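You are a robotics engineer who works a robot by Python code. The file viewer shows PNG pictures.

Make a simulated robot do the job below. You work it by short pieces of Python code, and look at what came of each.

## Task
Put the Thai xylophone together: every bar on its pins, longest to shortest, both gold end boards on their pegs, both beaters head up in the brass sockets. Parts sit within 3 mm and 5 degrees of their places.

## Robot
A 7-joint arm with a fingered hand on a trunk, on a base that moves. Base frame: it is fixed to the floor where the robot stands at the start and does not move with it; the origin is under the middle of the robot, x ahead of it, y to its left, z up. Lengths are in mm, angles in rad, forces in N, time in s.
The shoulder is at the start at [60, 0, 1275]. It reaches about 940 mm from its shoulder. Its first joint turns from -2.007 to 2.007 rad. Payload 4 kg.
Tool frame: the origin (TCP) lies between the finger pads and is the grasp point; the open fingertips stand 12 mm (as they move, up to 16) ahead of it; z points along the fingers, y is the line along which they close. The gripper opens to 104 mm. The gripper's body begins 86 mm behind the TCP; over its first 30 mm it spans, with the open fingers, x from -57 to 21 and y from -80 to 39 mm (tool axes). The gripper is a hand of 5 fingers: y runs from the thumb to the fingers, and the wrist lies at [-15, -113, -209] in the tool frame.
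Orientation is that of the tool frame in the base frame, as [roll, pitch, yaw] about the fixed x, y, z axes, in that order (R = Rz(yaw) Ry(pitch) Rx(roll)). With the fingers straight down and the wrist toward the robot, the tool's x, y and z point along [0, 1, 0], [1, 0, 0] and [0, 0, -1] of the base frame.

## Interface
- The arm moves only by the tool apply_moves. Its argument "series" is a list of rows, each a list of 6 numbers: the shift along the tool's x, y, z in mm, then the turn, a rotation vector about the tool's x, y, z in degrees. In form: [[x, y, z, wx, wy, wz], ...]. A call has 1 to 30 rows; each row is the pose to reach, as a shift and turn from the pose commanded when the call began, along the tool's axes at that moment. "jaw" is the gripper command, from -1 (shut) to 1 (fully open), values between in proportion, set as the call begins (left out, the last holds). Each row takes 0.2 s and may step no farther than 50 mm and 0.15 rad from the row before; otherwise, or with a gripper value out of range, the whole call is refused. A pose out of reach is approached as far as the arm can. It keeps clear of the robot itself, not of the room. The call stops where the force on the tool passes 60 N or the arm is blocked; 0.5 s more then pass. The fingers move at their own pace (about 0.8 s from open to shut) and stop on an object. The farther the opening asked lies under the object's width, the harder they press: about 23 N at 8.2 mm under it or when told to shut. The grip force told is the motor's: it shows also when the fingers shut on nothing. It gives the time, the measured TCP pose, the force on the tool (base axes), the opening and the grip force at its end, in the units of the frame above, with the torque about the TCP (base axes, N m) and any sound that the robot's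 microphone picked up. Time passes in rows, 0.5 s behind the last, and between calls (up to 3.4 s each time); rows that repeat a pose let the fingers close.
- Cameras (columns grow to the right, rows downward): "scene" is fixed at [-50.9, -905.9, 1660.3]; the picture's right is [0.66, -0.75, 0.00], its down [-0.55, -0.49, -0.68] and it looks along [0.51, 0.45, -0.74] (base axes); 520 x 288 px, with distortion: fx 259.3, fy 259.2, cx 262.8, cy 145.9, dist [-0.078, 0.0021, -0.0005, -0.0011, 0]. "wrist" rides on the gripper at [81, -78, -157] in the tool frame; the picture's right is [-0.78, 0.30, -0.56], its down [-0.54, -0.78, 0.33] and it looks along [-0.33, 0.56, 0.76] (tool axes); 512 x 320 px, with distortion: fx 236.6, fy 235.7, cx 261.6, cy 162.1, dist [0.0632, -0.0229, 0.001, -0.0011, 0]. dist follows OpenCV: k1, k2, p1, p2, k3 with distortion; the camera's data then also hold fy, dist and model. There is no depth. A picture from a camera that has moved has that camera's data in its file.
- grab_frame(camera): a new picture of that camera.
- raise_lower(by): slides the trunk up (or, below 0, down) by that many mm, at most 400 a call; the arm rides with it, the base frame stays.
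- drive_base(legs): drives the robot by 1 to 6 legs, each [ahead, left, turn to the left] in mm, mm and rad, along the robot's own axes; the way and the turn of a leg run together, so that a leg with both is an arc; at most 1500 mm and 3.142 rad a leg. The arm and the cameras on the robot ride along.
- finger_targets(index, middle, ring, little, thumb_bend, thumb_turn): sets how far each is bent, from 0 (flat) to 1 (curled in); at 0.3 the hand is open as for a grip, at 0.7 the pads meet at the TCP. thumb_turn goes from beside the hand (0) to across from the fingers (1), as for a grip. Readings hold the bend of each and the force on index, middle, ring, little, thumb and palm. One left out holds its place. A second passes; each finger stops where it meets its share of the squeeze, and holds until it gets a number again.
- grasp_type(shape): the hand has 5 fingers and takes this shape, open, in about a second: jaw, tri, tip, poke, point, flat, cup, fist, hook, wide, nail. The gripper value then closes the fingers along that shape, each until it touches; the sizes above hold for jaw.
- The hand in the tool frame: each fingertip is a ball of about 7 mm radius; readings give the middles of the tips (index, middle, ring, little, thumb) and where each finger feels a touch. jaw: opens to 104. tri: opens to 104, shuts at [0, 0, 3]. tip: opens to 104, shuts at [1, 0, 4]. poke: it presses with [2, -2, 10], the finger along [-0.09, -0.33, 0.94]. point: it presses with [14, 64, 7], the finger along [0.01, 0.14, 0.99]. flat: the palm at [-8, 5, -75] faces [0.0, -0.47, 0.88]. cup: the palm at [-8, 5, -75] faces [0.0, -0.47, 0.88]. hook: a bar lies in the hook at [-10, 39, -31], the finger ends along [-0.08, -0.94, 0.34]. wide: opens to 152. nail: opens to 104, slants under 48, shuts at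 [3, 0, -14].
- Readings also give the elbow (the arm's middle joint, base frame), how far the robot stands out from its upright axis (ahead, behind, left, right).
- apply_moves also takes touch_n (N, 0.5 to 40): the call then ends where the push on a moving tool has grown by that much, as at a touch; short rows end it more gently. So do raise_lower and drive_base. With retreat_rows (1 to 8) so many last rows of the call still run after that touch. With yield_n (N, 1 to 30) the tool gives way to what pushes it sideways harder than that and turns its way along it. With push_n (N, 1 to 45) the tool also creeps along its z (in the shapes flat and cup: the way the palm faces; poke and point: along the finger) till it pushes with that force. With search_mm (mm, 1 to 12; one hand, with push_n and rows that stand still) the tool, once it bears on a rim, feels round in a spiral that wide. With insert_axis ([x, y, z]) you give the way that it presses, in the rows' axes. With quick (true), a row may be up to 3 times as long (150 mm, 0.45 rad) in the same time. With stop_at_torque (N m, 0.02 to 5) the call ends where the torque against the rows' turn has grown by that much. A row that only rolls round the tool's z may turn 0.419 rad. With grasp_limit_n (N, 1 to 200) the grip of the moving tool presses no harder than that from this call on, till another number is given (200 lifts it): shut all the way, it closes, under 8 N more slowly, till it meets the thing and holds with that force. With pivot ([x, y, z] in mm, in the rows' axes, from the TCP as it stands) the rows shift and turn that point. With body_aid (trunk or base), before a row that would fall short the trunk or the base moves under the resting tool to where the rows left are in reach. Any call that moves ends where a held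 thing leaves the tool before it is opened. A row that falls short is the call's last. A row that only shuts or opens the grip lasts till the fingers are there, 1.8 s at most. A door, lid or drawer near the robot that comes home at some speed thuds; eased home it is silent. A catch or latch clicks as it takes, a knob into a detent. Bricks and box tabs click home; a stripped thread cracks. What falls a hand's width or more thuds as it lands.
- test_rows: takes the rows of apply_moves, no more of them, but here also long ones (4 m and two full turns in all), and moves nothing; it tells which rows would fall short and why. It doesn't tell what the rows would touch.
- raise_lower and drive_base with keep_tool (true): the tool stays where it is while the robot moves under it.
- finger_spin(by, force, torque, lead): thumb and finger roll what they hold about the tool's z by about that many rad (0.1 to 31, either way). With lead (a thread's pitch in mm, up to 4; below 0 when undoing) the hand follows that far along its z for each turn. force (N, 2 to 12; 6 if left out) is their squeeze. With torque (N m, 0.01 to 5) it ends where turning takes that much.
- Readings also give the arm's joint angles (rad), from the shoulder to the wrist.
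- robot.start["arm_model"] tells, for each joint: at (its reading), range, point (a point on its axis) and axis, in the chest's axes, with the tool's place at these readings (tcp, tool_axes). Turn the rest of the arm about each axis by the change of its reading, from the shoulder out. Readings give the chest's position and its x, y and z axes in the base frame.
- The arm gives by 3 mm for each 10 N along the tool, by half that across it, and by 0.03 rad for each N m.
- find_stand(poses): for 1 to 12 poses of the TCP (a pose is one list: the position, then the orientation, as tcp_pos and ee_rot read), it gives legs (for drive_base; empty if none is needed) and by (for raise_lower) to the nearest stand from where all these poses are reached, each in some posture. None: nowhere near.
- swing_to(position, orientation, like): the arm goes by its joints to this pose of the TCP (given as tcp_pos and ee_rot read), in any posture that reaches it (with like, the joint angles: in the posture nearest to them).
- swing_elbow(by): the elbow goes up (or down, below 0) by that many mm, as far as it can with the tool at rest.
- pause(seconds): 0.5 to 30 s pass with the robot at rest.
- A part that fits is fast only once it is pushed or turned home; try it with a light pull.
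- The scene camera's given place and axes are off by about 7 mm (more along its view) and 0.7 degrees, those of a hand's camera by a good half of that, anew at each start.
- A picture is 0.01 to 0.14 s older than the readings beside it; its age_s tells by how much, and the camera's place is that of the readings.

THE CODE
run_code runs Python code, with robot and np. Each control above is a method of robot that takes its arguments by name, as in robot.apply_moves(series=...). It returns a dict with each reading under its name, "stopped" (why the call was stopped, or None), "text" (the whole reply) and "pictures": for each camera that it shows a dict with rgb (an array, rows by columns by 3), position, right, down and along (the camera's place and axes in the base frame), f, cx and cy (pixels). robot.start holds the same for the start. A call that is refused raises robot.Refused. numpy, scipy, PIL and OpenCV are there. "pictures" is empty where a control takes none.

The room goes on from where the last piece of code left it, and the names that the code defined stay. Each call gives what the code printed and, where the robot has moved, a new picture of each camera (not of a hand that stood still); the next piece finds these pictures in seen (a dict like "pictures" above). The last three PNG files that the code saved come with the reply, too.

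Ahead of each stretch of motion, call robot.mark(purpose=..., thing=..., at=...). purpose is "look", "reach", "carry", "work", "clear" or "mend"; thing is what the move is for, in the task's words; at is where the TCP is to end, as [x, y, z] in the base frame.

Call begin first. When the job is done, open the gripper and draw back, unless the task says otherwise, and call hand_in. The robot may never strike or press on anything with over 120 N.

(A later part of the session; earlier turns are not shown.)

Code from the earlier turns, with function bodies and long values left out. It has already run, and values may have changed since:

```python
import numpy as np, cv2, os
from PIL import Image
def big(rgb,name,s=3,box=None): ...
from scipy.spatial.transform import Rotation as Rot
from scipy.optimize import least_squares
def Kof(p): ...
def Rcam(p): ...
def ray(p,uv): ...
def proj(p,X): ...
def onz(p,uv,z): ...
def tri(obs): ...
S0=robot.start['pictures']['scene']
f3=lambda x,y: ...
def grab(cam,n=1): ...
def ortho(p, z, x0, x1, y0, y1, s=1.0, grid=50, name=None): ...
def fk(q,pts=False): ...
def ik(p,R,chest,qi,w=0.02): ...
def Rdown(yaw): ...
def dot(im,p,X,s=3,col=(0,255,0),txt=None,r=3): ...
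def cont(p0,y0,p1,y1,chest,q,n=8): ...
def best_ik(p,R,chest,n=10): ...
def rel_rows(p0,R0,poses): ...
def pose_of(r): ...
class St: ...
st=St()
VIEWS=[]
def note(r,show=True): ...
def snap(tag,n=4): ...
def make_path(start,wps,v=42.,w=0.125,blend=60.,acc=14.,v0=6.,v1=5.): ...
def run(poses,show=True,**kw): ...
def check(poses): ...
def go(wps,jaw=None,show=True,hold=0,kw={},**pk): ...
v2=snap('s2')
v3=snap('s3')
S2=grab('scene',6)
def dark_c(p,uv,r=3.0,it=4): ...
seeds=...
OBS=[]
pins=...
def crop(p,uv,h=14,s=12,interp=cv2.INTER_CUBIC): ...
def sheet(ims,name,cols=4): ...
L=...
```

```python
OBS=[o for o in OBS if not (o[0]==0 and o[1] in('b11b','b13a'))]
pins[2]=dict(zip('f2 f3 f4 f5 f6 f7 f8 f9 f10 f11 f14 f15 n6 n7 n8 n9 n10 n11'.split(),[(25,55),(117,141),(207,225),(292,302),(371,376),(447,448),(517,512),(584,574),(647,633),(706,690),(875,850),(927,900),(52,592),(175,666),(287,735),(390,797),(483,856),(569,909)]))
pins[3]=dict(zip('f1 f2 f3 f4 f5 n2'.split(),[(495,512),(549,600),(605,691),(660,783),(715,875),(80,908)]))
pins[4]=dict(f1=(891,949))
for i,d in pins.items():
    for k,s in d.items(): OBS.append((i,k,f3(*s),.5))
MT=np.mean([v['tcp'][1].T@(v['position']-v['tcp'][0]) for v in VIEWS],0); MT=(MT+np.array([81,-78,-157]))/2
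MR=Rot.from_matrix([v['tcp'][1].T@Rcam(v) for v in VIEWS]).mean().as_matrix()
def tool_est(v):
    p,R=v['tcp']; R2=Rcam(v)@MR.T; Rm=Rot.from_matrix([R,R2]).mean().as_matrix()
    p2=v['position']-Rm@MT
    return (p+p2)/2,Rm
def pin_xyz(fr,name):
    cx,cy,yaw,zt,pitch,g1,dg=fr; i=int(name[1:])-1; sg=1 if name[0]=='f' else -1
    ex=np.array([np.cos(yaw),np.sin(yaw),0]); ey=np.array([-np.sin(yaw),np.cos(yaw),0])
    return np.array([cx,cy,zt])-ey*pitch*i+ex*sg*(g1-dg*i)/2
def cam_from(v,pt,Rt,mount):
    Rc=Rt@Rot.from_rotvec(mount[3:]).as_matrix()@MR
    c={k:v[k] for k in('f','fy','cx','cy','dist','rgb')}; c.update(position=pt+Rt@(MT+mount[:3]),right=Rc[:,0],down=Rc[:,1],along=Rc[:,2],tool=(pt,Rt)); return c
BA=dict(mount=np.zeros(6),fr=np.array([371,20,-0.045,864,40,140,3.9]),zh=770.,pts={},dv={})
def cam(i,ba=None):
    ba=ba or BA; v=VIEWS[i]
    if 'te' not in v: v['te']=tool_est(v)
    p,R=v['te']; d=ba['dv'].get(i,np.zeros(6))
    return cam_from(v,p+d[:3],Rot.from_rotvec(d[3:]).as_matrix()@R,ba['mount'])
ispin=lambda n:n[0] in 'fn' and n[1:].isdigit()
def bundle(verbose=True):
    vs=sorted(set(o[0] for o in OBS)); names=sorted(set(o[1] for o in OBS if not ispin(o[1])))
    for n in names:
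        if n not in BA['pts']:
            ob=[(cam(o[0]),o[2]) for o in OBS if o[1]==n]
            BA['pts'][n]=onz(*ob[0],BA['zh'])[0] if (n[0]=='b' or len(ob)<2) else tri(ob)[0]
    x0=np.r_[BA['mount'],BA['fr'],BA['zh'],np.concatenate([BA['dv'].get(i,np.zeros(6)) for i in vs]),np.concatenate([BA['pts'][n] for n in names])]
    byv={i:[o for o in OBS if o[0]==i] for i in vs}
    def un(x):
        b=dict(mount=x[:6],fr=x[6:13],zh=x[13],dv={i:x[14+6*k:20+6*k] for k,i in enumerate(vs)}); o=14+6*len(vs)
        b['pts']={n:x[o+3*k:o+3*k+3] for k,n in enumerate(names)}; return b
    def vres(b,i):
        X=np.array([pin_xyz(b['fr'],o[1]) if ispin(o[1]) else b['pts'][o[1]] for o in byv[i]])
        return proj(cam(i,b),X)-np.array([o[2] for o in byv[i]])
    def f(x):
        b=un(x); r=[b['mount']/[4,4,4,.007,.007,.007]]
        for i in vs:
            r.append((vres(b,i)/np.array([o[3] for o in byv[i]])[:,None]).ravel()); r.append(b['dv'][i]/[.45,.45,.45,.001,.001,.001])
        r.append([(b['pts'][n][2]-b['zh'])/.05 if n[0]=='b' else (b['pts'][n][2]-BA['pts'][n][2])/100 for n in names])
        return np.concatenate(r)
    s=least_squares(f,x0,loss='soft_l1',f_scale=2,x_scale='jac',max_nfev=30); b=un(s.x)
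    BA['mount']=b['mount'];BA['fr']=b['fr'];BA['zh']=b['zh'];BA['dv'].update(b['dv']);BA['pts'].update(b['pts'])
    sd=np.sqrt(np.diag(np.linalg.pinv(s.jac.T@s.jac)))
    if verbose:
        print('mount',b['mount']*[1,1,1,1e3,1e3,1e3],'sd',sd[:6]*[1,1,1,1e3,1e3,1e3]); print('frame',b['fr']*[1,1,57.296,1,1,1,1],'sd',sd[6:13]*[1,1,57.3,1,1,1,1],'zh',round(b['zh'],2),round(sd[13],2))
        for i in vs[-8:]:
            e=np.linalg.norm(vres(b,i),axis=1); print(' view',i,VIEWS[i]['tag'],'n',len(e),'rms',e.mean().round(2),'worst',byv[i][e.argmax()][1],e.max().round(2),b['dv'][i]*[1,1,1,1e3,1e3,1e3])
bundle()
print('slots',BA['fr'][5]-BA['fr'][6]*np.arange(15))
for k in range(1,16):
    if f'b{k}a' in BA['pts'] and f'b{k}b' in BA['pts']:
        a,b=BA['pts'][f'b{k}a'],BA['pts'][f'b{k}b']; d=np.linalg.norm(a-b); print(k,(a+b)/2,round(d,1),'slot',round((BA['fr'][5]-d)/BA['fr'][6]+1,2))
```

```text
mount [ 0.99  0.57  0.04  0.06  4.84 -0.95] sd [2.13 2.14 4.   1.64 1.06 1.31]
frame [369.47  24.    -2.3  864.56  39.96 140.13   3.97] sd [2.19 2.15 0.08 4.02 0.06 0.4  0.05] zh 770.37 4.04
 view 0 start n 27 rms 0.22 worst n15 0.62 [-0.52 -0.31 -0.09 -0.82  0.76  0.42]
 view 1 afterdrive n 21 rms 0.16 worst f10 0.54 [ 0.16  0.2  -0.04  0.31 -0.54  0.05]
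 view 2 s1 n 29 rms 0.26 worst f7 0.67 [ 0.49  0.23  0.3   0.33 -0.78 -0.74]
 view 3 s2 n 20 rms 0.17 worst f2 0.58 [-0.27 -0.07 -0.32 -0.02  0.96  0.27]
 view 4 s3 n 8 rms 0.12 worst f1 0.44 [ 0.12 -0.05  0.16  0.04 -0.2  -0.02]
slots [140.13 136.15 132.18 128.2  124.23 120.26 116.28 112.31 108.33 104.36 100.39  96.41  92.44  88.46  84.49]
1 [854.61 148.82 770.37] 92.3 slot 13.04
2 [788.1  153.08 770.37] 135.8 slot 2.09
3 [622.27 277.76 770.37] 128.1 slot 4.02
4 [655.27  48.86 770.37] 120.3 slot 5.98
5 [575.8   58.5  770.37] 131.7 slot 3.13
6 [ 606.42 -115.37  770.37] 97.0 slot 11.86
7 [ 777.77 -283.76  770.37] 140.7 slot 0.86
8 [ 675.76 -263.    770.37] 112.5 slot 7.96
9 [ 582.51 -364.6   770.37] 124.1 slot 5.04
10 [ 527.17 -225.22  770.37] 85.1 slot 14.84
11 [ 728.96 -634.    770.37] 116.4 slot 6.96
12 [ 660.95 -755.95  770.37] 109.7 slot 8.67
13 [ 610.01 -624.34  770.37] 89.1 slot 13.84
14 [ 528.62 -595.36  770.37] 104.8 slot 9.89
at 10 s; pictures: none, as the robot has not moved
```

```python
from scipy.ndimage import map_coordinates, gaussian_filter1d
def samp(img,uv):
    return np.stack([map_coordinates(img[:,:,c].astype(np.float32),[uv[...,1],uv[...,0]],order=1,mode='nearest') for c in range(3)],-1)
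def bar_edges(c,p,R,L,W,T,ch=2.,step=5.):
    # bar frame: x along, z up, origin at top middle.  returns model points (bar frame, as unit multipliers) and tangents
    E=[]; cl=R.T@(c['position']-p)
    xs=np.arange(-L/2+ch+3,L/2-ch-2,step); ys=np.linspace(-W/2+ch+3,W/2-ch-3,5)
    for sy in(1,-1):
        for x in xs:
            E.append(((x,0,sy,0,0),(1,0,0),'top%+d'%sy))
            if cl[1]*sy>W/2+10: E.append(((x,0,sy,0,1),(1,0,0),'bot%+d'%sy))
    for sx in(1,-1):
        for y in ys:
            E.append(((0,y,0,sx,0),(0,1,0),'end%+d'%sx))
            if cl[0]*sx>L/2+10: E.append(((0,y,0,sx,1),(0,1,0),'endb%+d'%sx))
    return E
def epts(E,L,W,T):
    a=np.array([e[0] for e in E],float); return np.c_[a[:,0]+a[:,3]*L/2,a[:,1]+a[:,2]*W/2,-a[:,4]*T]
def find_edges(c,X,Tn,rng_=2.,thr=6,mask=None):
    uv=proj(c,X); t=proj(c,X+Tn)-uv; t/=np.linalg.norm(t,axis=1,keepdims=True); n=np.c_[-t[:,1],t[:,0]]
    s=np.arange(-rng_-1,rng_+1.01,.125)
    pr=np.mean([samp(c['rgb'],uv[:,None,:]+n[:,None,:]*s[None,:,None]+t[:,None,:]*k) for k in(-1.5,-.75,0,.75,1.5)],0)
    g=np.linalg.norm(gaussian_filter1d(pr,4,axis=1,order=1)*8,axis=2); g2=g[:,8:-8]; j=g2.argmax(1)
    H,Wd=c['rgb'].shape[:2]
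    ok=(j>0)&(j<g2.shape[1]-1)&(g2.max(1)>thr)&(uv[:,0]>4)&(uv[:,0]<Wd-5)&(uv[:,1]>4)&(uv[:,1]<H-5)
    if mask is not None: ok&=~mask[np.clip(uv[:,1].round().astype(int),0,H-1),np.clip(uv[:,0].round().astype(int),0,Wd-1)]
    return uv+n*s[8:-8][j][:,None],n,ok
def Rz(a): return Rot.from_rotvec([0,0,a]).as_matrix()
def bar_pose(k):
    a,b=BA['pts'][f'b{k}a'],BA['pts'][f'b{k}b']; d=a-b; return (a+b)/2,Rz(np.arctan2(d[1],d[0])),np.linalg.norm(d)
def fit_dims(k,vi,L0):
    c=cam(vi); p,R,d=bar_pose(k); x=np.array([L0,30,11.,0,0])
    for rg in(3,2,1.2):
        E=bar_edges(c,p,R,*x[:3]); Tn=np.array([e[1] for e in E])@R.T
        X=lambda x:(epts(E,*x[:3])+[x[3],x[4],0])@R.T+p
        m,n,ok=find_edges(c,X(x),Tn,rg)
        s=least_squares(lambda x:(((proj(c,X(x))-m)*n).sum(1))[ok],x,loss='soft_l1',f_scale=.2); x=s.x
    print(k,vi,'L,W,T,dx,dy',x,'d',round(d,1),'d/L',round(d/x[0],3),'rms',np.std(s.fun).round(2),ok.sum())
for k,vi in[(3,3),(3,4),(5,3),(6,2),(10,2),(10,0),(14,1),(9,0),(7,2),(8,2),(2,3),(1,3)]: fit_dims(k,vi,bar_pose(k)[2]/.56)
ortho(cam(3),759,250,950,-250,420,1.3,name='a.png')
ortho(cam(4),770,200,950,-50,450,1.3,name='b.png')
```

```text
3 3 L,W,T,dx,dy [229.04  32.07  13.96  -0.8   -0.13] d 128.1 d/L 0.559 rms 0.1 147
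3 4 L,W,T,dx,dy [229.1   32.25  -0.02  -0.69   0.23] d 128.1 d/L 0.559 rms 0.08 105
5 3 L,W,T,dx,dy [235.92  32.01  -0.02  -0.01  -0.71] d 131.7 d/L 0.558 rms 0.07 148
6 2 L,W,T,dx,dy [173.    32.31  -0.07  -0.68  -0.11] d 97.0 d/L 0.561 rms 0.07 114
10 2 L,W,T,dx,dy [152.2   32.23  -0.03   0.03  -0.74] d 85.1 d/L 0.559 rms 0.06 97
10 0 L,W,T,dx,dy [151.95  32.23  13.79  -0.09  -0.87] d 85.1 d/L 0.56 rms 0.06 96
14 1 L,W,T,dx,dy [187.04  32.38   0.02   0.02  -0.51] d 104.8 d/L 0.56 rms 0.07 118
9 0 L,W,T,dx,dy [221.69  32.72  -0.01  -0.03  -0.86] d 124.1 d/L 0.56 rms 0.08 139
7 2 L,W,T,dx,dy [249.95  32.43  13.64  -0.12  -0.64] d 140.7 d/L 0.563 rms 0.1 157
8 2 L,W,T,dx,dy [200.77  32.36  13.59  -0.39  -0.75] d 112.5 d/L 0.56 rms 0.08 127
2 3 L,W,T,dx,dy [242.52  32.61  13.67   0.47  -1.19] d 135.8 d/L 0.56 rms 0.2 154
1 3 L,W,T,dx,dy [166.32  33.58  13.9    0.3   -1.95] d 92.3 d/L 0.555 rms 0.16 109
at 10 s; pictures: a.png, b.png
```

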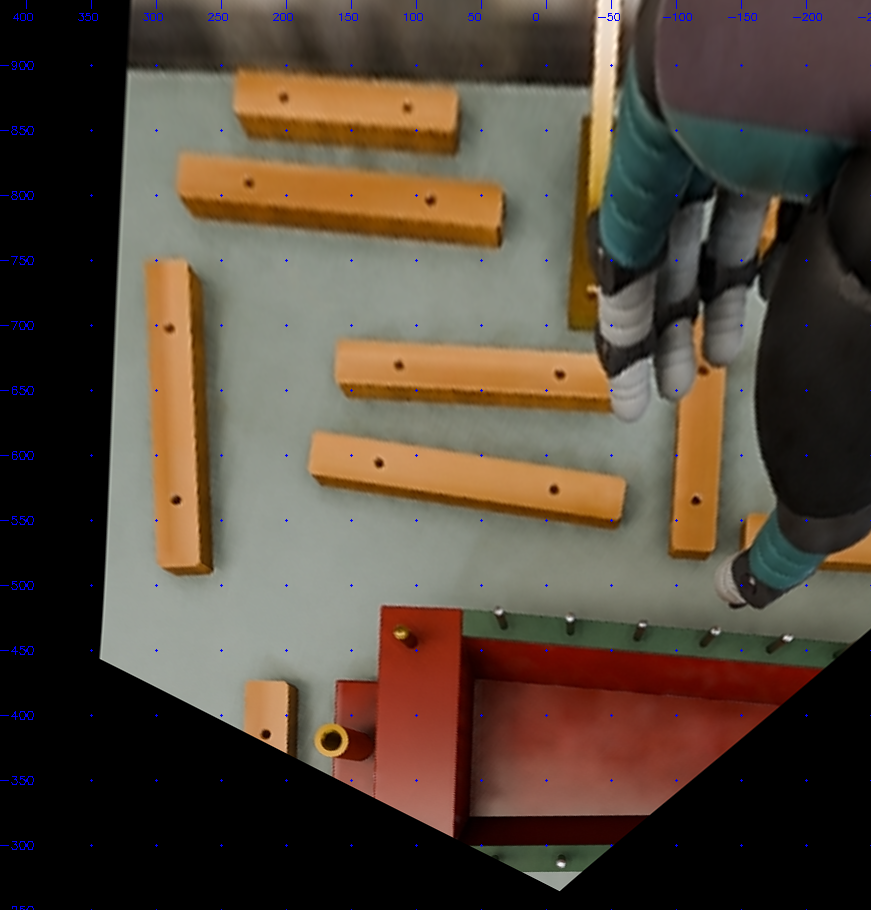

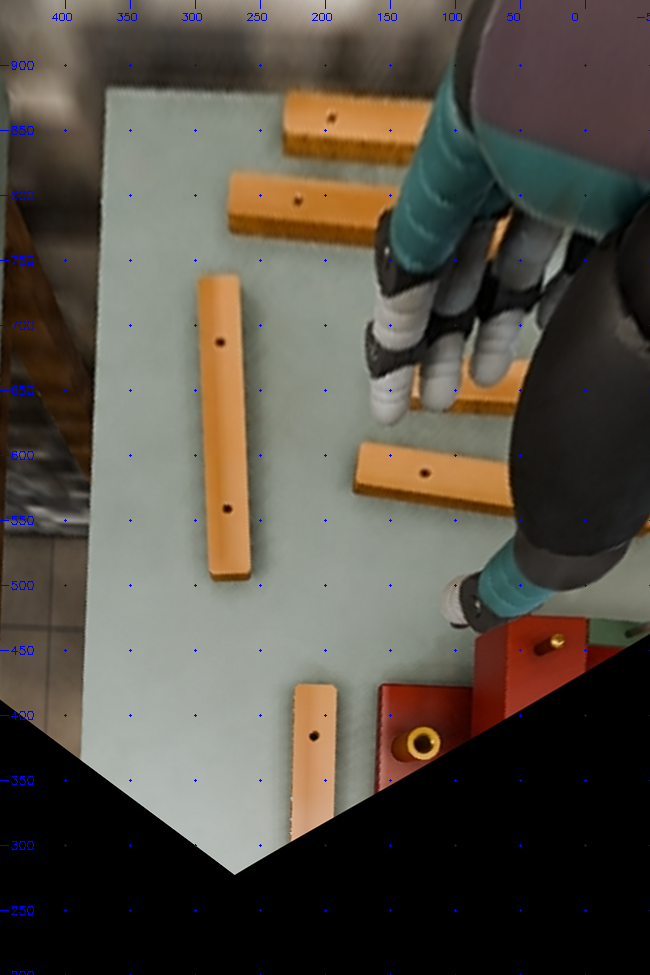

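```python
def circ(c,X,r,n=40):
    d=X-c['position']; D=np.linalg.norm(d); d/=D; a=np.cross(d,[0,0,1.]); a/=np.linalg.norm(a); b=np.cross(d,a)
    t=np.linspace(0,2*np.pi,n); return X-d*r*r/D+r*np.sqrt(1-r*r/D/D)*(np.outer(np.cos(t),a)+np.outer(np.sin(t),b))
def draw(im,c,X,uv0,h,s,col=(0,255,0),dots=False):
    q=((proj(c,X)-uv0+h)*s-.5)
    if dots:
        for a in q: cv2.circle(im,(int(round(a[0])),int(round(a[1]))),1,col,-1)
    else: cv2.polylines(im,[np.round(q*16).astype(np.int32)],False,col,1,cv2.LINE_AA,4)
def ring(X,r,R=np.eye(3),n=32):
    t=np.linspace(0,2*np.pi,n); return X+r*np.c_[np.cos(t),np.sin(t),0*t]@R.T
ims=[]
for vi in(0,2):
    c=cam(vi); p,R=c['tool']
    for grp in([0,1,2],[4]):
        T=VIEWS[vi]['tips'][grp]@R.T+p; u=proj(c,T).mean(0); im=crop(c,u,30,10)
        for X in T: draw(im,c,circ(c,X,7),u,30,10)
        ims.append(im)
sheet(ims,'a.png',2)
def pin_img(c,n,hp=22,h=15,s=12,r=3):
    X=pin_xyz(BA['fr'],n); u=proj(c,X-[0,0,hp/2])[0]; im=crop(c,u,h,s)
    draw(im,c,ring(X-[0,0,hp],r),u,h,s); draw(im,c,ring(X-[0,0,1],r),u,h,s,(255,0,255)); return im
sheet([pin_img(cam(i),n) for i,n in[(2,'f2'),(2,'f3'),(2,'f5'),(2,'f7'),(2,'n6'),(2,'n8'),(2,'n11'),(2,'f15'),(3,'n2'),(3,'f1'),(3,'f4'),(4,'f1'),(1,'f11'),(1,'n12'),(0,'n7'),(0,'f8')]],'b.png')
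```

```text
at 10 s; pictures: a.png, b.png
```

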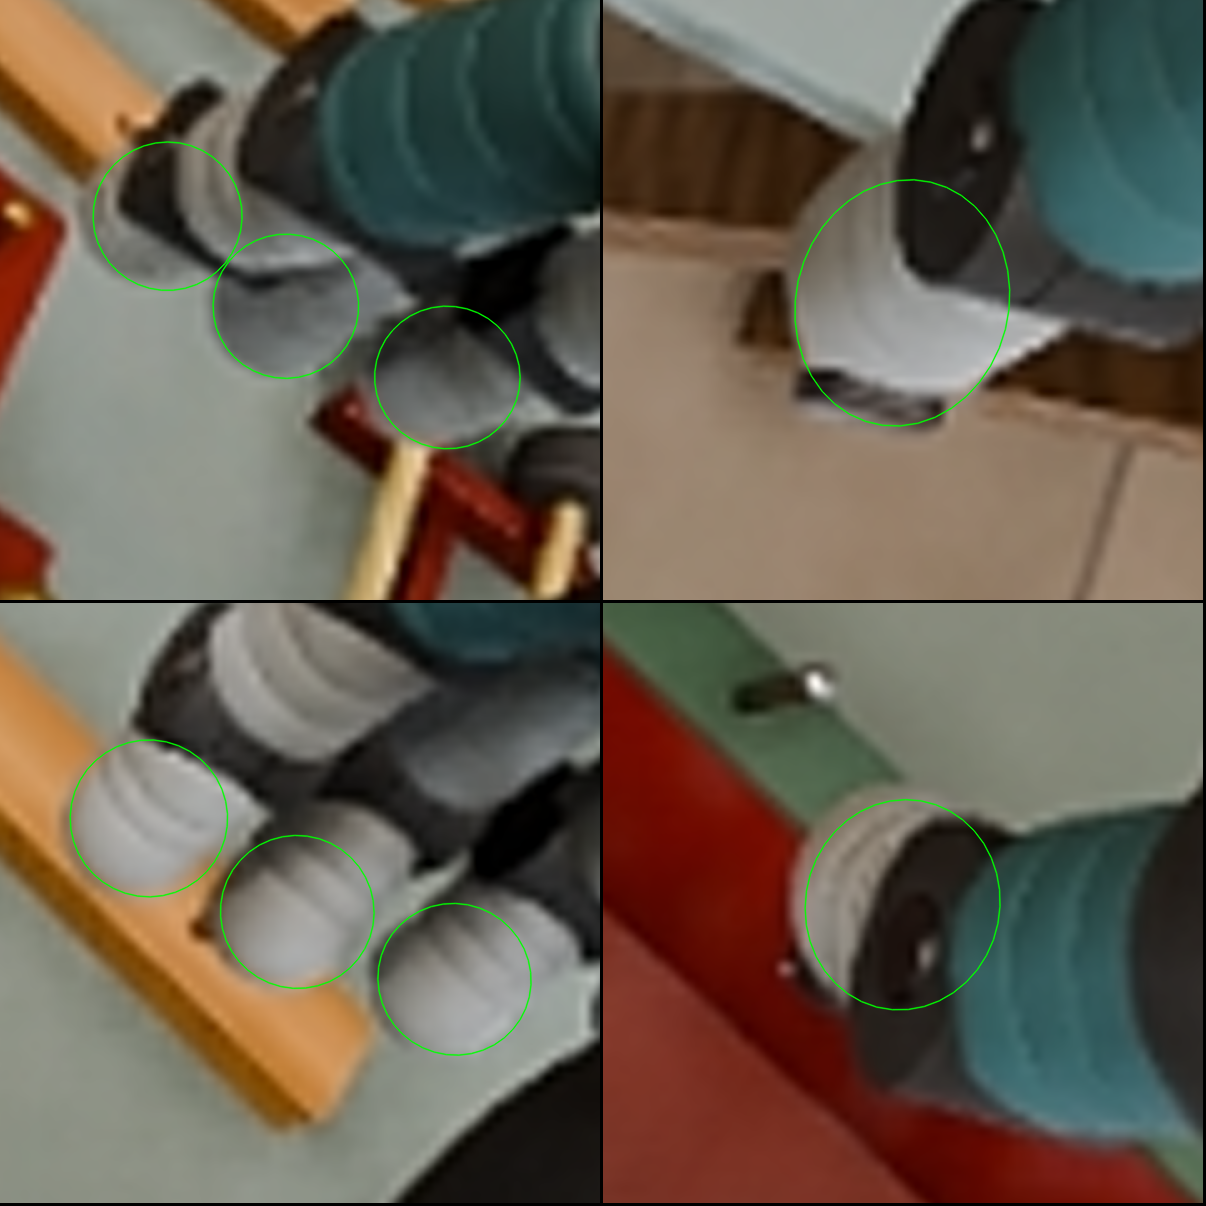

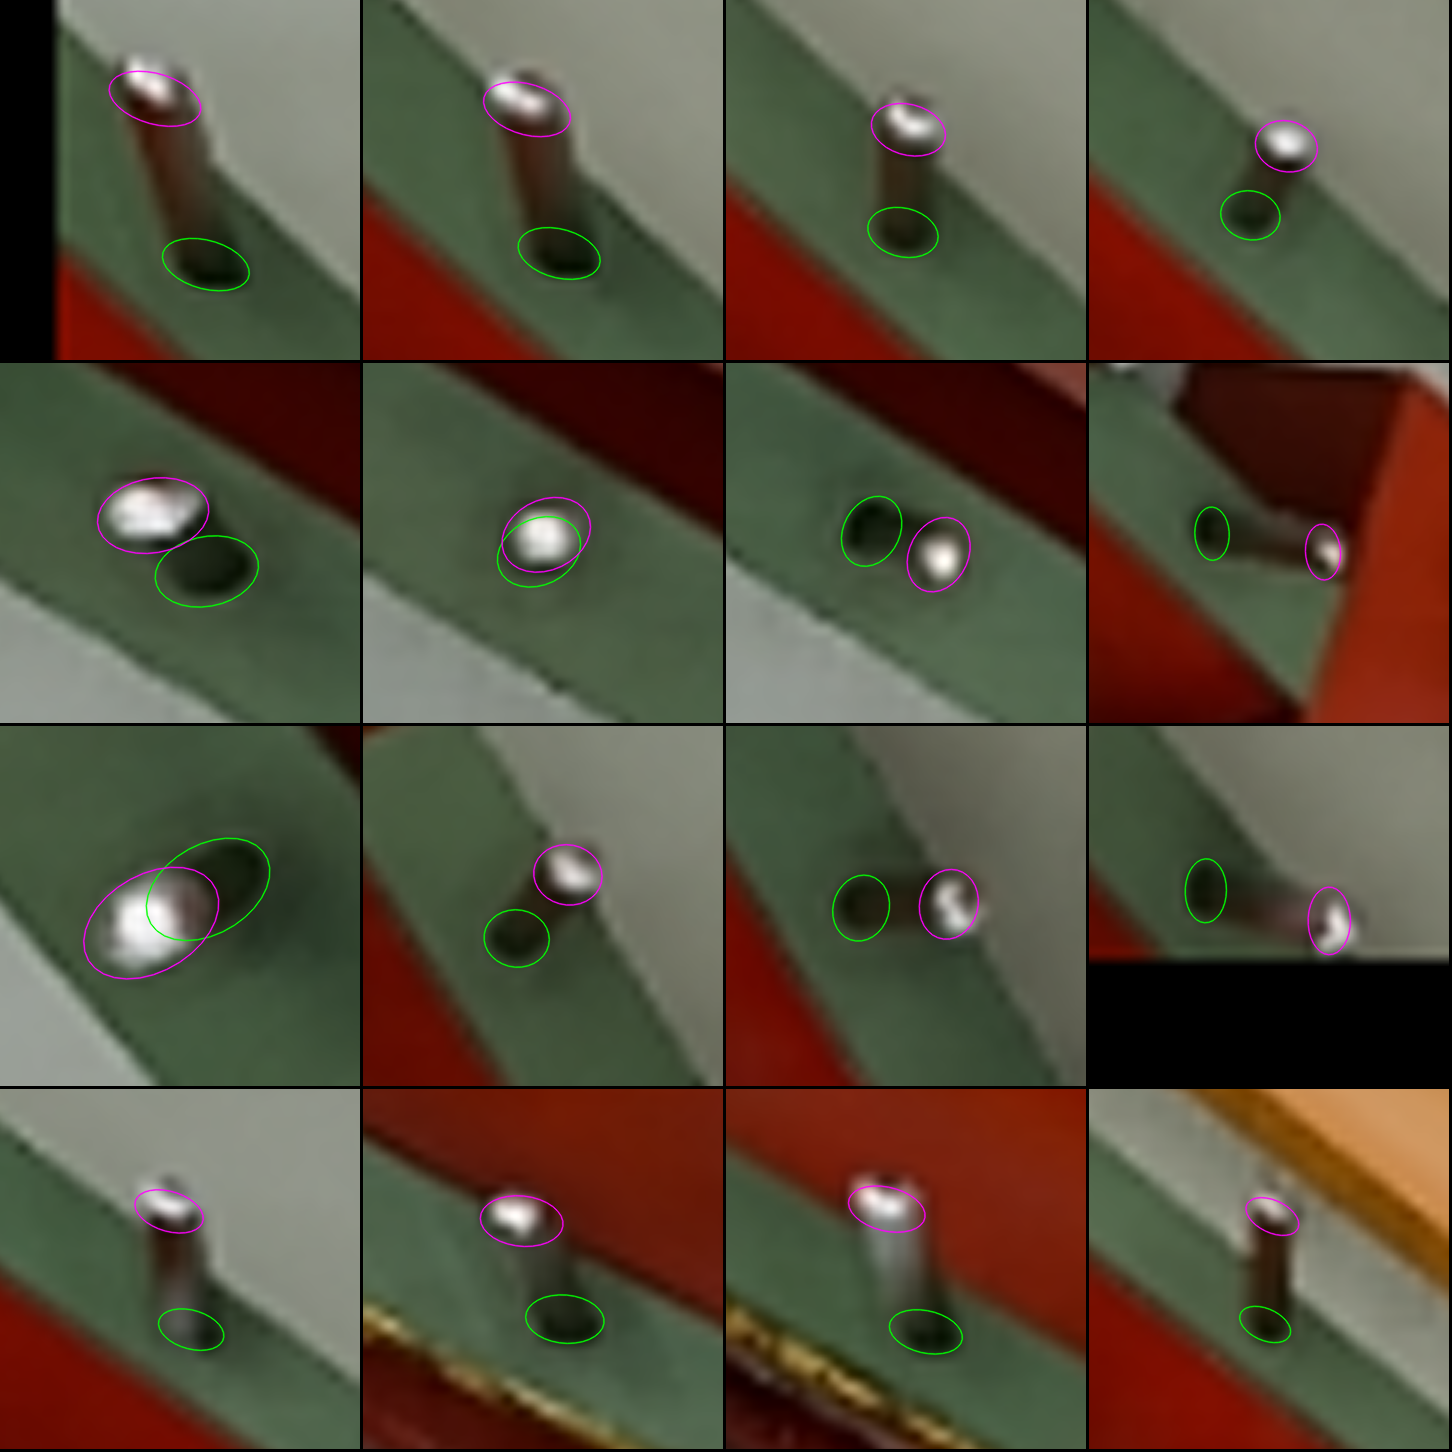

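```python
print('board2 top',*tri([(S0,f3(905,355)),(cam(0),f3(790,72))])); print('board1 top',*tri([(S0,f3(727,237)),(cam(3),f3(1006,314))]))
SLOT={1:7,2:2,3:5,4:3,5:9,6:4,7:11,8:8,9:12,10:14,11:15,12:6,13:1,14:13,15:10}
LEN=lambda s:250-7*(s-1)
BW,BT=32.2,14.
def orange(px): return (px[...,0]-px[...,2]>28)&(px[...,0]>px[...,1]+12)&(px[...,1]>px[...,2]+8)&(px[...,1]>0.42*px[...,0])
def fit_bar(c,p,R,L,sig=(5,5,.3,.003,.003,.1),rngs=(4,2.5,1.5,1.2),xlim=None,name=None):
    x=np.zeros(6); sig=np.array(sig,float)
    PR=lambda x:(p+R@x[:3],R@Rot.from_rotvec(x[3:]).as_matrix())
    for rg in rngs:
        pp,RR=PR(x); E=bar_edges(c,pp,RR,L,BW,BT,step=3.)
        if xlim: E=[e for e in E if xlim[0]<=e[0][0]+e[0][3]*L/2<=xlim[1]]
        M=epts(E,L,BW,BT); Tn=np.array([e[1] for e in E])@RR.T; X=M@RR.T+pp
        m,n,ok=find_edges(c,X,Tn,rg)
        # which side of the edge is the bar
        inn=M*[1,1,1.]; a=np.array([e[0] for e in E],float)
        inn=M+np.c_[-a[:,3]*(1-a[:,4])*3,-a[:,2]*(1-a[:,4])*3,a[:,4]*4]
        sg=np.sign(((proj(c,inn@RR.T+pp)-proj(c,X))*n).sum(1))
        ok&=orange(samp(c['rgb'],m+n*sg[:,None]*2.0))
        def f(x):
            a,B=PR(x); return np.r_[(((proj(c,M@B.T+a)-m)*n).sum(1))[ok]/.25,x/sig]
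        s=least_squares(f,x,loss='cauchy',f_scale=1.0 if rg<2 else 3,x_scale=[1,1,1,.01,.01,.01]); x=s.x
    pp,RR=PR(x); res=s.fun[:-6]*.25
    info=dict(n=int(ok.sum()),inl=int((abs(res)<.35).sum()),med=round(float(np.median(abs(res))),3),dx=x*[1,1,1,57.3,57.3,57.3],ends=sum(1 for e,o in zip(E,ok) if o and e[2][:3]=='end'))
    if name:
        S=3; im=cv2.resize(c['rgb'],None,fx=S,fy=S,interpolation=cv2.INTER_CUBIC)
        for q,rr in zip(m[ok],res): cv2.circle(im,tuple(np.round((q+.5)*S-.5).astype(int)),1,(0,255,0) if abs(rr)<.35 else (255,0,0),-1)
        for sx in(1,-1): cv2.polylines(im,[np.round(((proj(c,ring(pp+RR[:,0]*sx*.28*L,3.5,RR))+.5)*S-.5)*16).astype(np.int32)],False,(0,255,255),1,cv2.LINE_AA,4)
        Image.fromarray(im).save(name)
    return pp,RR,info
def bar_frame(k,yaw_hint):
    p,R,d=bar_pose(k); h=Rdown(yaw_hint)[:,0]
    if R[:,0]@h<0: R=R@Rz(np.pi)
    return p,R
def tool_for_bar(p,R,dx=4.,dz=0.):   # bar x = tool x ; bar centre at tool x=-dx
    Rt=R@np.diag([1,-1,-1.]); return p+R[:,0]*dx+[0,0,dz],Rt
yawof=lambda Rt:np.degrees(np.arctan2(Rt[1,1],Rt[0,1]))
pb,Rb=bar_frame(7,0); pg,Rg=tool_for_bar(pb,Rb); print(pg,yawof(Rg))
robot.mark(purpose='reach',thing='longest bar (1st)',at=list(map(float,pg)))
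r=go([([620,-170,960],Rdown(8),120),(pg+[0,0,90],Rg,50),(pg+[0,0,40],Rg)])
v=snap('hov1'); c=cam(v['id'])
pb,Rb,info=fit_bar(c,pb,Rb,250,sig=(5,5,3,.003,.003,.1),name='a.png'); print(pb,info)
```

```text
board2 top [ 711.93 -458.01  900.35] [np.float64(0.3609527995728888), np.float64(0.7429273915932608)]
board1 top [762.5  -38.58 898.96] [np.float64(0.41639890954988423), np.float64(1.2259653740955758)]
[ 777.44 -279.77  770.37] 4.6781425791790525
t 15.3 tcp [ 776.8 -279.5  809. ] rot [3.141, 0.004, 1.653] F [0.6, -0.9, 0.8] T [-0.04, -0.04, -0.02] w 56.5 gf 0.1 stop None
   q [0.813, 1.901, 1.271, 1.019, 1.178, -0.527, -2.763] elbow [357.6, -393.6, 1162.4] ff [0.0, 0.0, 0.1, 0.1, 0.0, 0.1] chest [71.9, -150.3, 1275.1]
    ["joints allow a turn about the tool's z of: [0.349, 0.0]"]
[ 777.85 -284.75  770.99] {'n': 177, 'inl': 174, 'med': 0.064, 'dx': array([-0.99, -0.  ,  0.62,  0.04,  0.15, -0.07]), 'ends': 10}
at 15 s; pictures: scene, wrist, a.png
```

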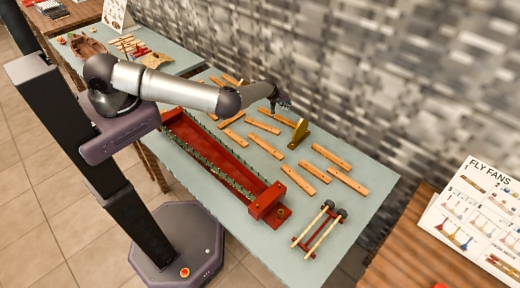

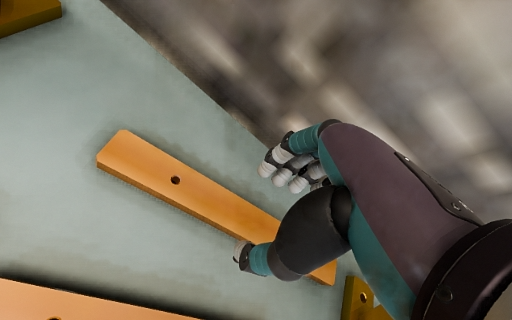

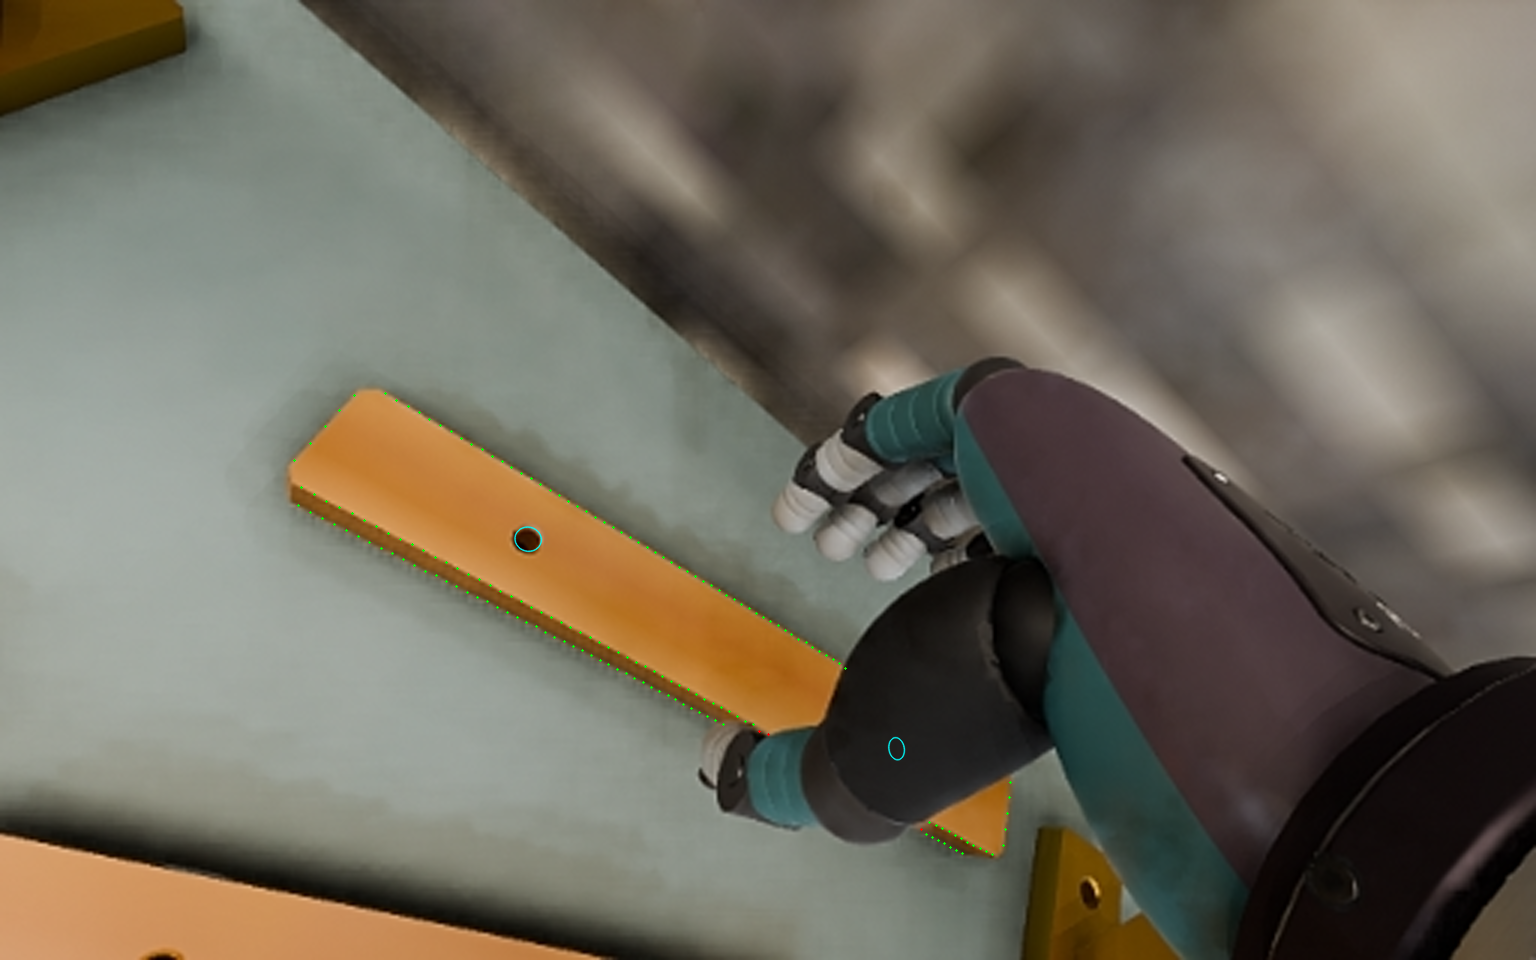

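```python
def sync(v=None):
    st.cmd=cam((v or VIEWS[-1])['id'])['tool']
def slot_frame(s):
    a,b=pin_xyz(BA['fr'],f'n{s}'),pin_xyz(BA['fr'],f'f{s}'); return (a+b)/2,Rz(BA['fr'][2]+np.pi)   # pin-top middle; bar x toward the robot
sync()
pg,Rg=tool_for_bar(pb,Rb,dz=-1.)
ps,Rs=slot_frame(1); pp,Rp=tool_for_bar(ps,Rs,dz=25); print(pp,yawof(Rp))
poses=make_path(st.cmd,[(pg,Rg,0),(pg+[0,0,60],Rg),([600,-190,930],Rdown(30),120),(pp+[0,0,40],Rp,30),(pp,Rp)])
print(len(poses),check(poses))
```

```text
[365.47  24.16 889.56] 87.7035445750475
19 every row is in reach
fingertips at the last pose, as now bent (base frame): [[362.0, 61.0, 887.0], [379.0, 60.0, 887.0], [395.0, 61.0, 891.0], [411.0, 61.0, 904.0], [365.0, -11.0, 888.0]]
at 15 s; pictures: scene, wrist
```

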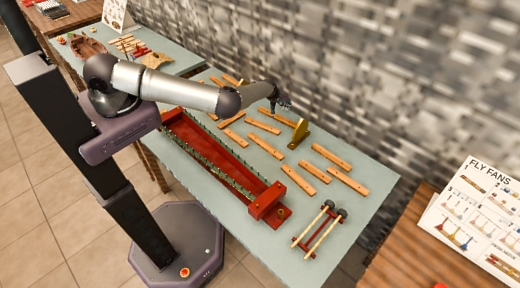

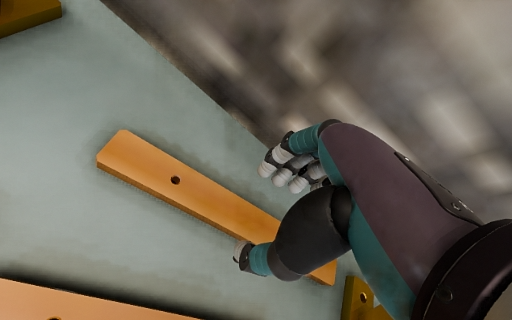

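```python
robot.mark(purpose='reach',thing='longest bar (1st)',at=list(map(float,pg)))
r=go([(pg,Rg)],kw=dict(touch_n=4))
v=snap('down1'); print(r['fingertips'])
p1,R1,info=fit_bar(cam(v['id']),pb,Rb,250,sig=(5,5,3,.003,.003,.1)); print(p1,info)
if not r['stopped']:
    r=run([st.cmd]*2,jaw=-0.6); print(r['fingertips'],r['text'])
    v=snap('grip1'); c=cam(v['id'])
    p2,R2,info=fit_bar(c,p1,R1,250,sig=(5,5,3,.03,.03,.1),name='a.png'); print(p2,info)
    pt,Rt=c['tool']; print('in tool',Rt.T@(p2-pt),np.degrees(Rot.from_matrix(Rt.T@R2@np.diag([1,-1,-1.])).as_rotvec()))
```

```text
t 17.4 tcp [ 780.2 -281.8  771.8] rot [3.138, 0.003, 1.652] F [-1.5, -0.1, 4.4] T [0.03, -0.12, -0.01] w 56.0 gf 0.2 stop None
   q [0.745, 1.906, 1.14, 0.906, 1.299, -0.398, -2.784] elbow [371.7, -376.3, 1161.3] ff [2.7, 1.1, 0.0, 0.0, 0.0, 0.0] chest [71.3, -150.2, 1275.2]
    ['touch: [[10.8, 36.8, 11.4], [-6.9, 33.5, 11.5], -, -, -]', "joints allow a turn about the tool's z of: [0.0, 0.0]"]
[[6.1, 34.9, 4.4], [-11.5, 35.5, 3.7], [-26.9, 37.2, 0.3], [-42.6, 38.5, -13.3], [0.3, -35.6, 3.4]]
[ 779.33 -284.96  769.96] {'n': 180, 'inl': 179, 'med': 0.058, 'dx': array([-0.33, -1.46, -1.03,  0.01, -0.04, -0.05]), 'ends': 7}
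t 18.4 tcp [ 778.3 -279.3  771.4] rot [3.137, 0.003, 1.653] F [-0.8, 1.0, 3.7] T [0.01, -0.03, 0.03] w 29.2 gf 23.0 stop None
   q [0.744, 1.906, 1.141, 0.904, 1.304, -0.398, -2.787] elbow [372.4, -374.4, 1160.8] ff [6.2, 2.0, 2.0, 0.1, 10.0, 0.0] chest [71.6, -150.1, 1275.1]
    ['mean force: [0.11, -0.26, 4.66]', 'touch: [[6.9, 17.9, 6.8], [-10.8, 13.6, 4.3], [-27.0, 14.3, 0.5], -, [1.7, -19.0, 4.2]]', "joints allow a turn about the tool's z of: [0.0, 0.0]"]
[[5.8, 19.2, 3.8], [-10.6, 19.5, 3.9], [-27.8, 19.0, 1.4], [-42.9, 19.1, -11.9], [-0.4, -22.4, 3.2]] time: 18.4
tcp_pos: [778.3, -279.3, 771.4]
ee_rot: [3.137, 0.003, 1.653]
wrist_force: [-0.8, 1.0, 3.7]
mean force: [0.11, -0.26, 4.66]
torque: [0.01, -0.03, 0.03]
grip_width: 29.2
gripper_force: 23.0
shape: jaw
bend: [0.6, 0.6, 0.61, 0.63, 0.58, 1.0]
finger forces: [6.2, 2.0, 2.0, 0.1, 10.0, 0.0]
fingertips: [[5.8, 19.2, 3.8], [-10.6, 19.5, 3.9], [-27.8, 19.0, 1.4], [-42.9, 19.1, -11.9], [-0.4, -22.4, 3.2]]
touch: [[6.9, 17.9, 6.8], [-10.8, 13.6, 4.3], [-27.0, 14.3, 0.5], -, [1.7, -19.0, 4.2]]
joint angles: [0.744, 1.906, 1.141, 0.904, 1.304, -0.398, -2.787]
elbow: [372.4, -374.4, 1160.8]
joints allow a turn about the tool's z of: [0.0, 0.0]
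trunk travel left (down, up): [-855.0, 135.0]
robot x, y, heading: [69.3, -149.7, -0.001]
stands out: [769.0, 276.0, 276.0, 295.0]
chest position: [71.6, -150.1, 1275.1]
chest axes: [[1.0, -0.0009, -0.0018], [0.0009, 1.0, 0.0003], [0.0018, -0.0003, 1.0]]
[ 780.22 -283.34  769.79] {'n': 175, 'inl': 169, 'med': 0.055, 'dx': array([ 1.54, -1.02, -0.17,  0.04, -0.01, -1.62]), 'ends': 7}
in tool [-4.06  0.4   1.61] [0.32 0.05 1.8 ]
at 18 s; pictures: scene, wrist, a.png
```

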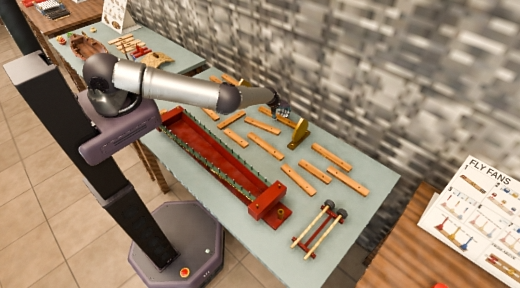

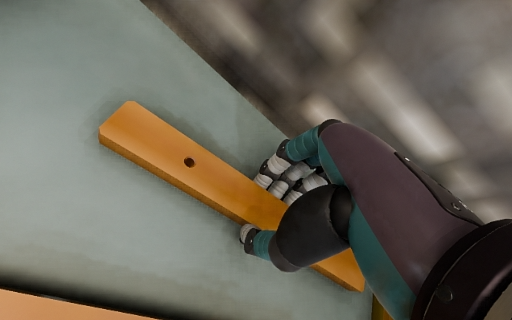

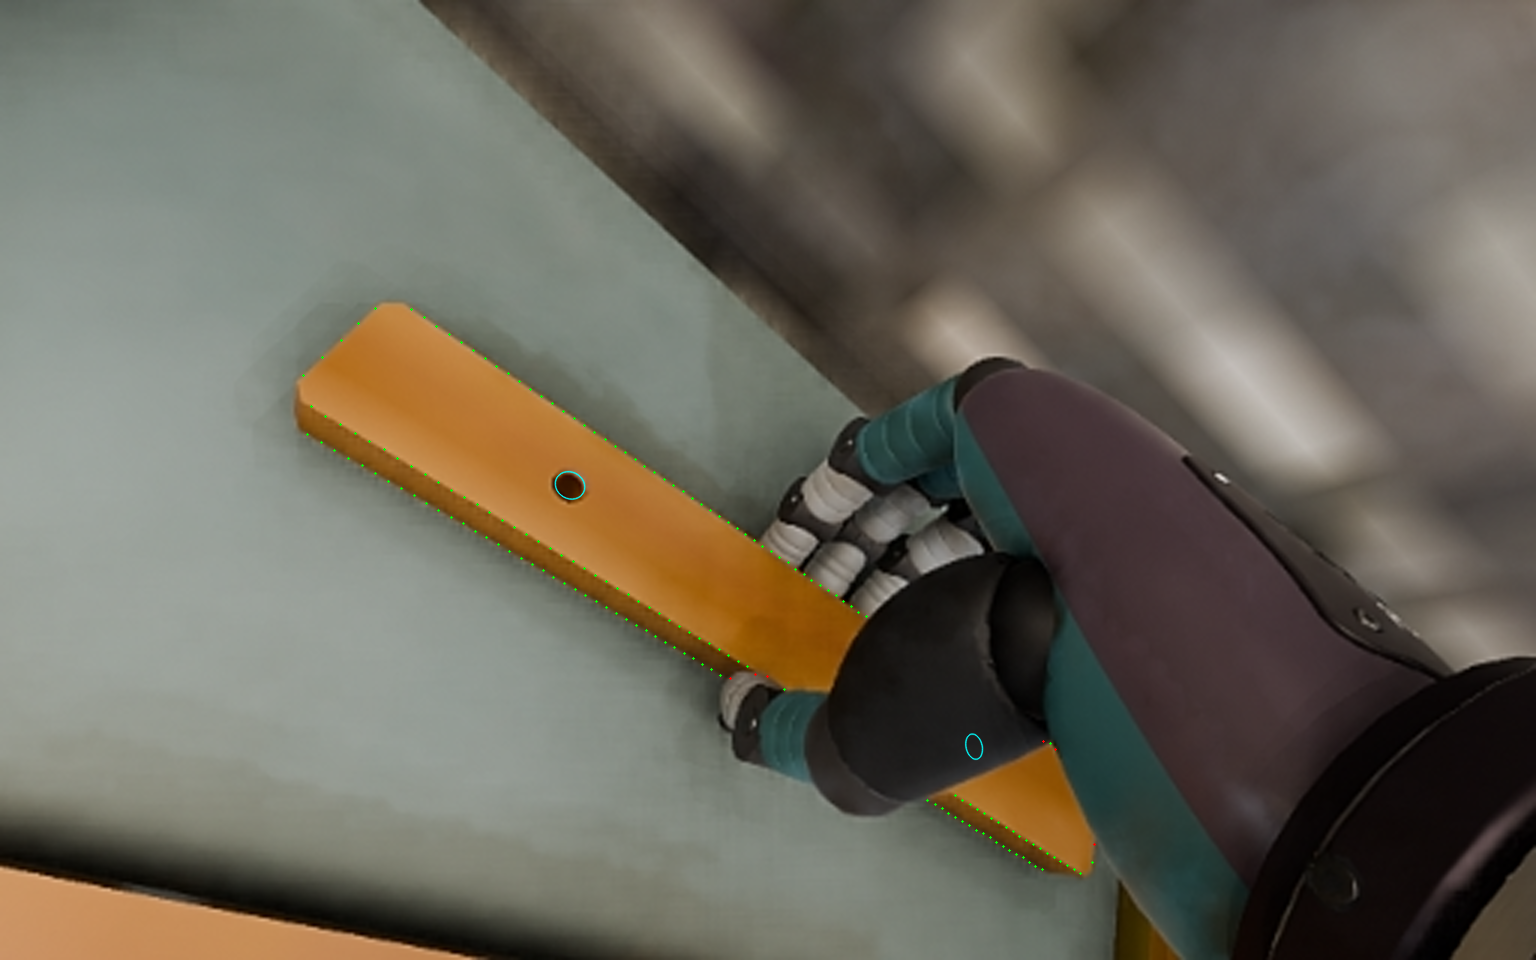

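```python
import inspect
TIPOBS=[(VIEWS[2]['tips'][j],proj(cam(2),VIEWS[2]['tips'][j]@cam(2)['tool'][1].T+cam(2)['tool'][0])[0]+[0,-.3]) for j in(0,1,2)]
ZH_PRIOR=773.7
def bundle(verbose=True):
    vs=sorted(set(o[0] for o in OBS)); names=sorted(set(o[1] for o in OBS if not ispin(o[1])))
    for n in names:
        if n not in BA['pts']:
            ob=[(cam(o[0]),o[2]) for o in OBS if o[1]==n]
            BA['pts'][n]=onz(*ob[0],BA['zh'])[0] if (n[0]=='b' or len(ob)<2) else tri(ob)[0]
    x0=np.r_[BA['mount'],BA['fr'],BA['zh'],np.concatenate([BA['dv'].get(i,np.zeros(6)) for i in vs]),np.concatenate([BA['pts'][n] for n in names])]
    byv={i:[o for o in OBS if o[0]==i] for i in vs}; z0={n:BA['pts'][n][2] for n in names}
    def un(x):
        b=dict(mount=x[:6],fr=x[6:13],zh=x[13],dv={i:x[14+6*k:20+6*k] for k,i in enumerate(vs)}); o=14+6*len(vs)
        b['pts']={n:x[o+3*k:o+3*k+3] for k,n in enumerate(names)}; return b
    def vres(b,i):
        X=np.array([pin_xyz(b['fr'],o[1]) if ispin(o[1]) else b['pts'][o[1]] for o in byv[i]])
        return proj(cam(i,b),X)-np.array([o[2] for o in byv[i]])
    def f(x):
        b=un(x); r=[b['mount']/[4,4,4,.007,.007,.007],[(b['zh']-ZH_PRIOR)/.3],[(b['fr'][4]-40)/.02,(b['fr'][5]-140)/.1,(b['fr'][6]-3.92)/.01]]
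        c0=cam_from(VIEWS[0],np.zeros(3),np.eye(3),b['mount'])
        r.append(((proj(c0,np.array([t[0] for t in TIPOBS]))-np.array([t[1] for t in TIPOBS]))/1.2).ravel())
        for i in vs:
            r.append((vres(b,i)/np.array([o[3] for o in byv[i]])[:,None]).ravel()); r.append(b['dv'][i]/[.5,.5,.5,.001,.001,.001])
        r.append([(b['pts'][n][2]-b['zh'])/.05 if n[0]=='b' else (b['pts'][n][2]-z0[n])/100 for n in names])
        return np.concatenate(r)
    s=least_squares(f,x0,loss='soft_l1',f_scale=2,x_scale='jac',max_nfev=30); b=un(s.x)
    BA['mount']=b['mount'];BA['fr']=b['fr'];BA['zh']=b['zh'];BA['dv'].update(b['dv']);BA['pts'].update(b['pts'])
    sd=np.sqrt(np.diag(np.linalg.pinv(s.jac.T@s.jac)))
    if verbose:
        print('mount',b['mount']*[1,1,1,1e3,1e3,1e3],'sd',sd[:6]*[1,1,1,1e3,1e3,1e3]); print('frame',b['fr']*[1,1,57.296,1,1,1,1],'sd',sd[6:13]*[1,1,57.3,1,1,1,1],'zh',round(b['zh'],2),round(sd[13],2))
        for i in vs[-5:]:
            e=np.linalg.norm(vres(b,i),axis=1); print(' view',i,VIEWS[i]['tag'],'n',len(e),'rms',e.mean().round(2),'worst',byv[i][e.argmax()][1],e.max().round(2),b['dv'][i]*[1,1,1,1e3,1e3,1e3])
def add_hole(vi,name,sig=.25):
    c=cam(vi); X=BA['pts'][name]; u=proj(c,X)[0]; D=np.linalg.norm(X-c['position'])
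    m=dark_c(c,u,237*3.6/D*1.35+1.5); OBS.append((vi,name,m,sig)); return m-u
print(add_hole(5,'b7a'),add_hole(6,'b7a'))
bundle()
for nm,a,b in[('blockcorner_in',(462,465),(830,892)),('blockcorner_out',(395,366),(716,813)),('peg',(372,407),(789,888)),('sock',(89,380),(550,918)),('plate',(220,349),(567,784))]:
    print(nm,*tri([(cam(3),f3(*a)),(cam(4),f3(*b))]))
print(pin_xyz(BA['fr'],'f1'))
FL=np.diag([1,-1,-1.])
def inhand(c,p,R):
    pt,Rt=c['tool']; return Rt.T@(p-pt),Rt.T@R
def show_ih(ih): return np.r_[ih[0],np.degrees(Rot.from_matrix(ih[1]@FL).as_rotvec())]
c=cam(7); p2,R2,info=fit_bar(c,p2+[-2,2,4],R2,250,sig=(5,5,3,.03,.03,.1)); print(p2,info); IH=inhand(c,p2,R2); print(show_ih(IH))
```

```text
[0.89 1.21] [2.37 0.57]
mount [ 2.33 -1.44 -2.95 -0.42  4.21 -0.41] sd [0.75 0.77 0.58 1.19 0.95 0.94]
frame [367.52  24.74  -2.32 867.7   39.98 139.96   3.93] sd [0.88 0.72 0.05 0.5  0.02 0.09 0.01] zh 773.61 0.3
 view 2 s1 n 29 rms 0.27 worst f7 0.69 [ 0.44  0.09  0.52  0.23 -0.53 -0.81]
 view 3 s2 n 20 rms 0.18 worst f1 0.57 [-0.09  0.28 -0.27  0.06  0.95  0.2 ]
 view 4 s3 n 8 rms 0.12 worst f1 0.34 [ 0.35 -0.12  0.15  0.09 -0.34  0.08]
 view 5 hov1 n 1 rms 0.09 worst b7a 0.09 [ 0.41  0.07  0.15  0.05 -0.05 -0.1 ]
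 view 6 down1 n 1 rms 0.09 worst b7a 0.09 [-0.36  0.36 -0.19 -0.05 -0.01  0.08]
blockcorner_in [445.24  47.14 846.99] [np.float64(1.0271014825837432), np.float64(0.9091826696872816)]
blockcorner_out [450.34 102.87 823.42] [np.float64(6.720809356252687), np.float64(5.957721134613541)]
peg [427.83  77.1  862.84] [np.float64(0.4703907743417875), np.float64(0.4087866921134553)]
sock [372.4  139.37 815.73] [np.float64(0.08858471733394498), np.float64(0.07445855479074674)]
plate [421.2  156.78 772.18] [np.float64(0.3466828563394973), np.float64(0.30257205650429325)]
[437.45  21.91 867.7 ]
[ 778.14 -282.32  772.85] {'n': 175, 'inl': 168, 'med': 0.056, 'dx': array([-0.98,  0.14, -0.94, -0.04,  0.03, -0.03]), 'ends': 7}
[-2.88 -1.59 -1.47  0.28  0.01  1.84]
at 18 s; pictures: none, as the robot has not moved
```

```python
def tool_for(ih,p,R):   # tool pose that puts the held thing's frame at p,R
    Rt=R@ih[1].T; return p-Rt@ih[0],Rt
sync()
ps,Rs=slot_frame(1); ph,Rh=tool_for(IH,ps+[0,0,24],Rs)
robot.mark(purpose='carry',thing='longest bar (1st)',at=list(map(float,ph-[0,0,30])))
r=go([(st.cmd[0]+[0,0,70],st.cmd[1],40),([590,-185,930],Rdown(32),120),(ph+[0,0,35],Rh,30),(ph,Rh)],v=38)
v=snap('over1'); c=cam(v['id']); pt,Rt=c['tool']
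p3,R3,info=fit_bar(c,pt+Rt@IH[0],Rt@IH[1],250,sig=(3,3,3,.03,.03,.05),name='a.png'); print(p3,info); print(show_ih(inhand(c,p3,R3)))
def pins_overlay(c,name,S=3,hp=22):
    im=cv2.resize(c['rgb'],None,fx=S,fy=S,interpolation=cv2.INTER_CUBIC)
    for sd in 'nf':
        for i in range(1,16):
            X=pin_xyz(BA['fr'],f'{sd}{i}')
            if (X-c['position'])@c['along']<30: continue
            u=proj(c,X)[0]
            if not(0<u[0]<512 and 0<u[1]<320): continue
            for dz,col in((1,(255,0,255)),(hp,(0,255,0))): cv2.polylines(im,[np.round(((proj(c,ring(X-[0,0,dz],2.5))+.5)*S-.5)*16).astype(np.int32)],False,col,1,cv2.LINE_AA,4)
            cv2.putText(im,f'{sd}{i}',tuple((u*S+[12,0]).astype(int)),0,.5,(255,255,0),1)
    Image.fromarray(im).save(name)
pins_overlay(c,'b.png')
```

```text
t 22.8 tcp [363.7  27.5 890.2] rot [-3.14, -0.007, 3.124] F [0.5, 0.2, -1.6] T [-0.02, 0.0, -0.04] w 24.8 gf 11.5 stop None
   q [0.6, 1.398, 0.766, 2.229, 0.73, -0.218, -2.588] elbow [414.8, -344.5, 1333.0] ff [5.6, 3.6, 1.9, 0.1, 11.2, 0.0] chest [71.7, -149.2, 1274.2]
    ['touch: [[5.6, 15.3, 2.9], [-10.8, 14.5, 4.3], [-27.6, 14.6, 0.9], -, [-0.8, -17.1, 3.0]]', "joints allow a turn about the tool's z of: [0.524, -3.665]"]
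[367.18  25.78 891.89] {'n': 172, 'inl': 167, 'med': 0.061, 'dx': array([-0.06, -0.24, -0.68, -0.03,  1.01,  0.07]), 'ends': 6}
[-2.95 -1.35 -0.79  0.26 -1.    1.76]
at 23 s; pictures: scene, wrist, a.png, b.png
```

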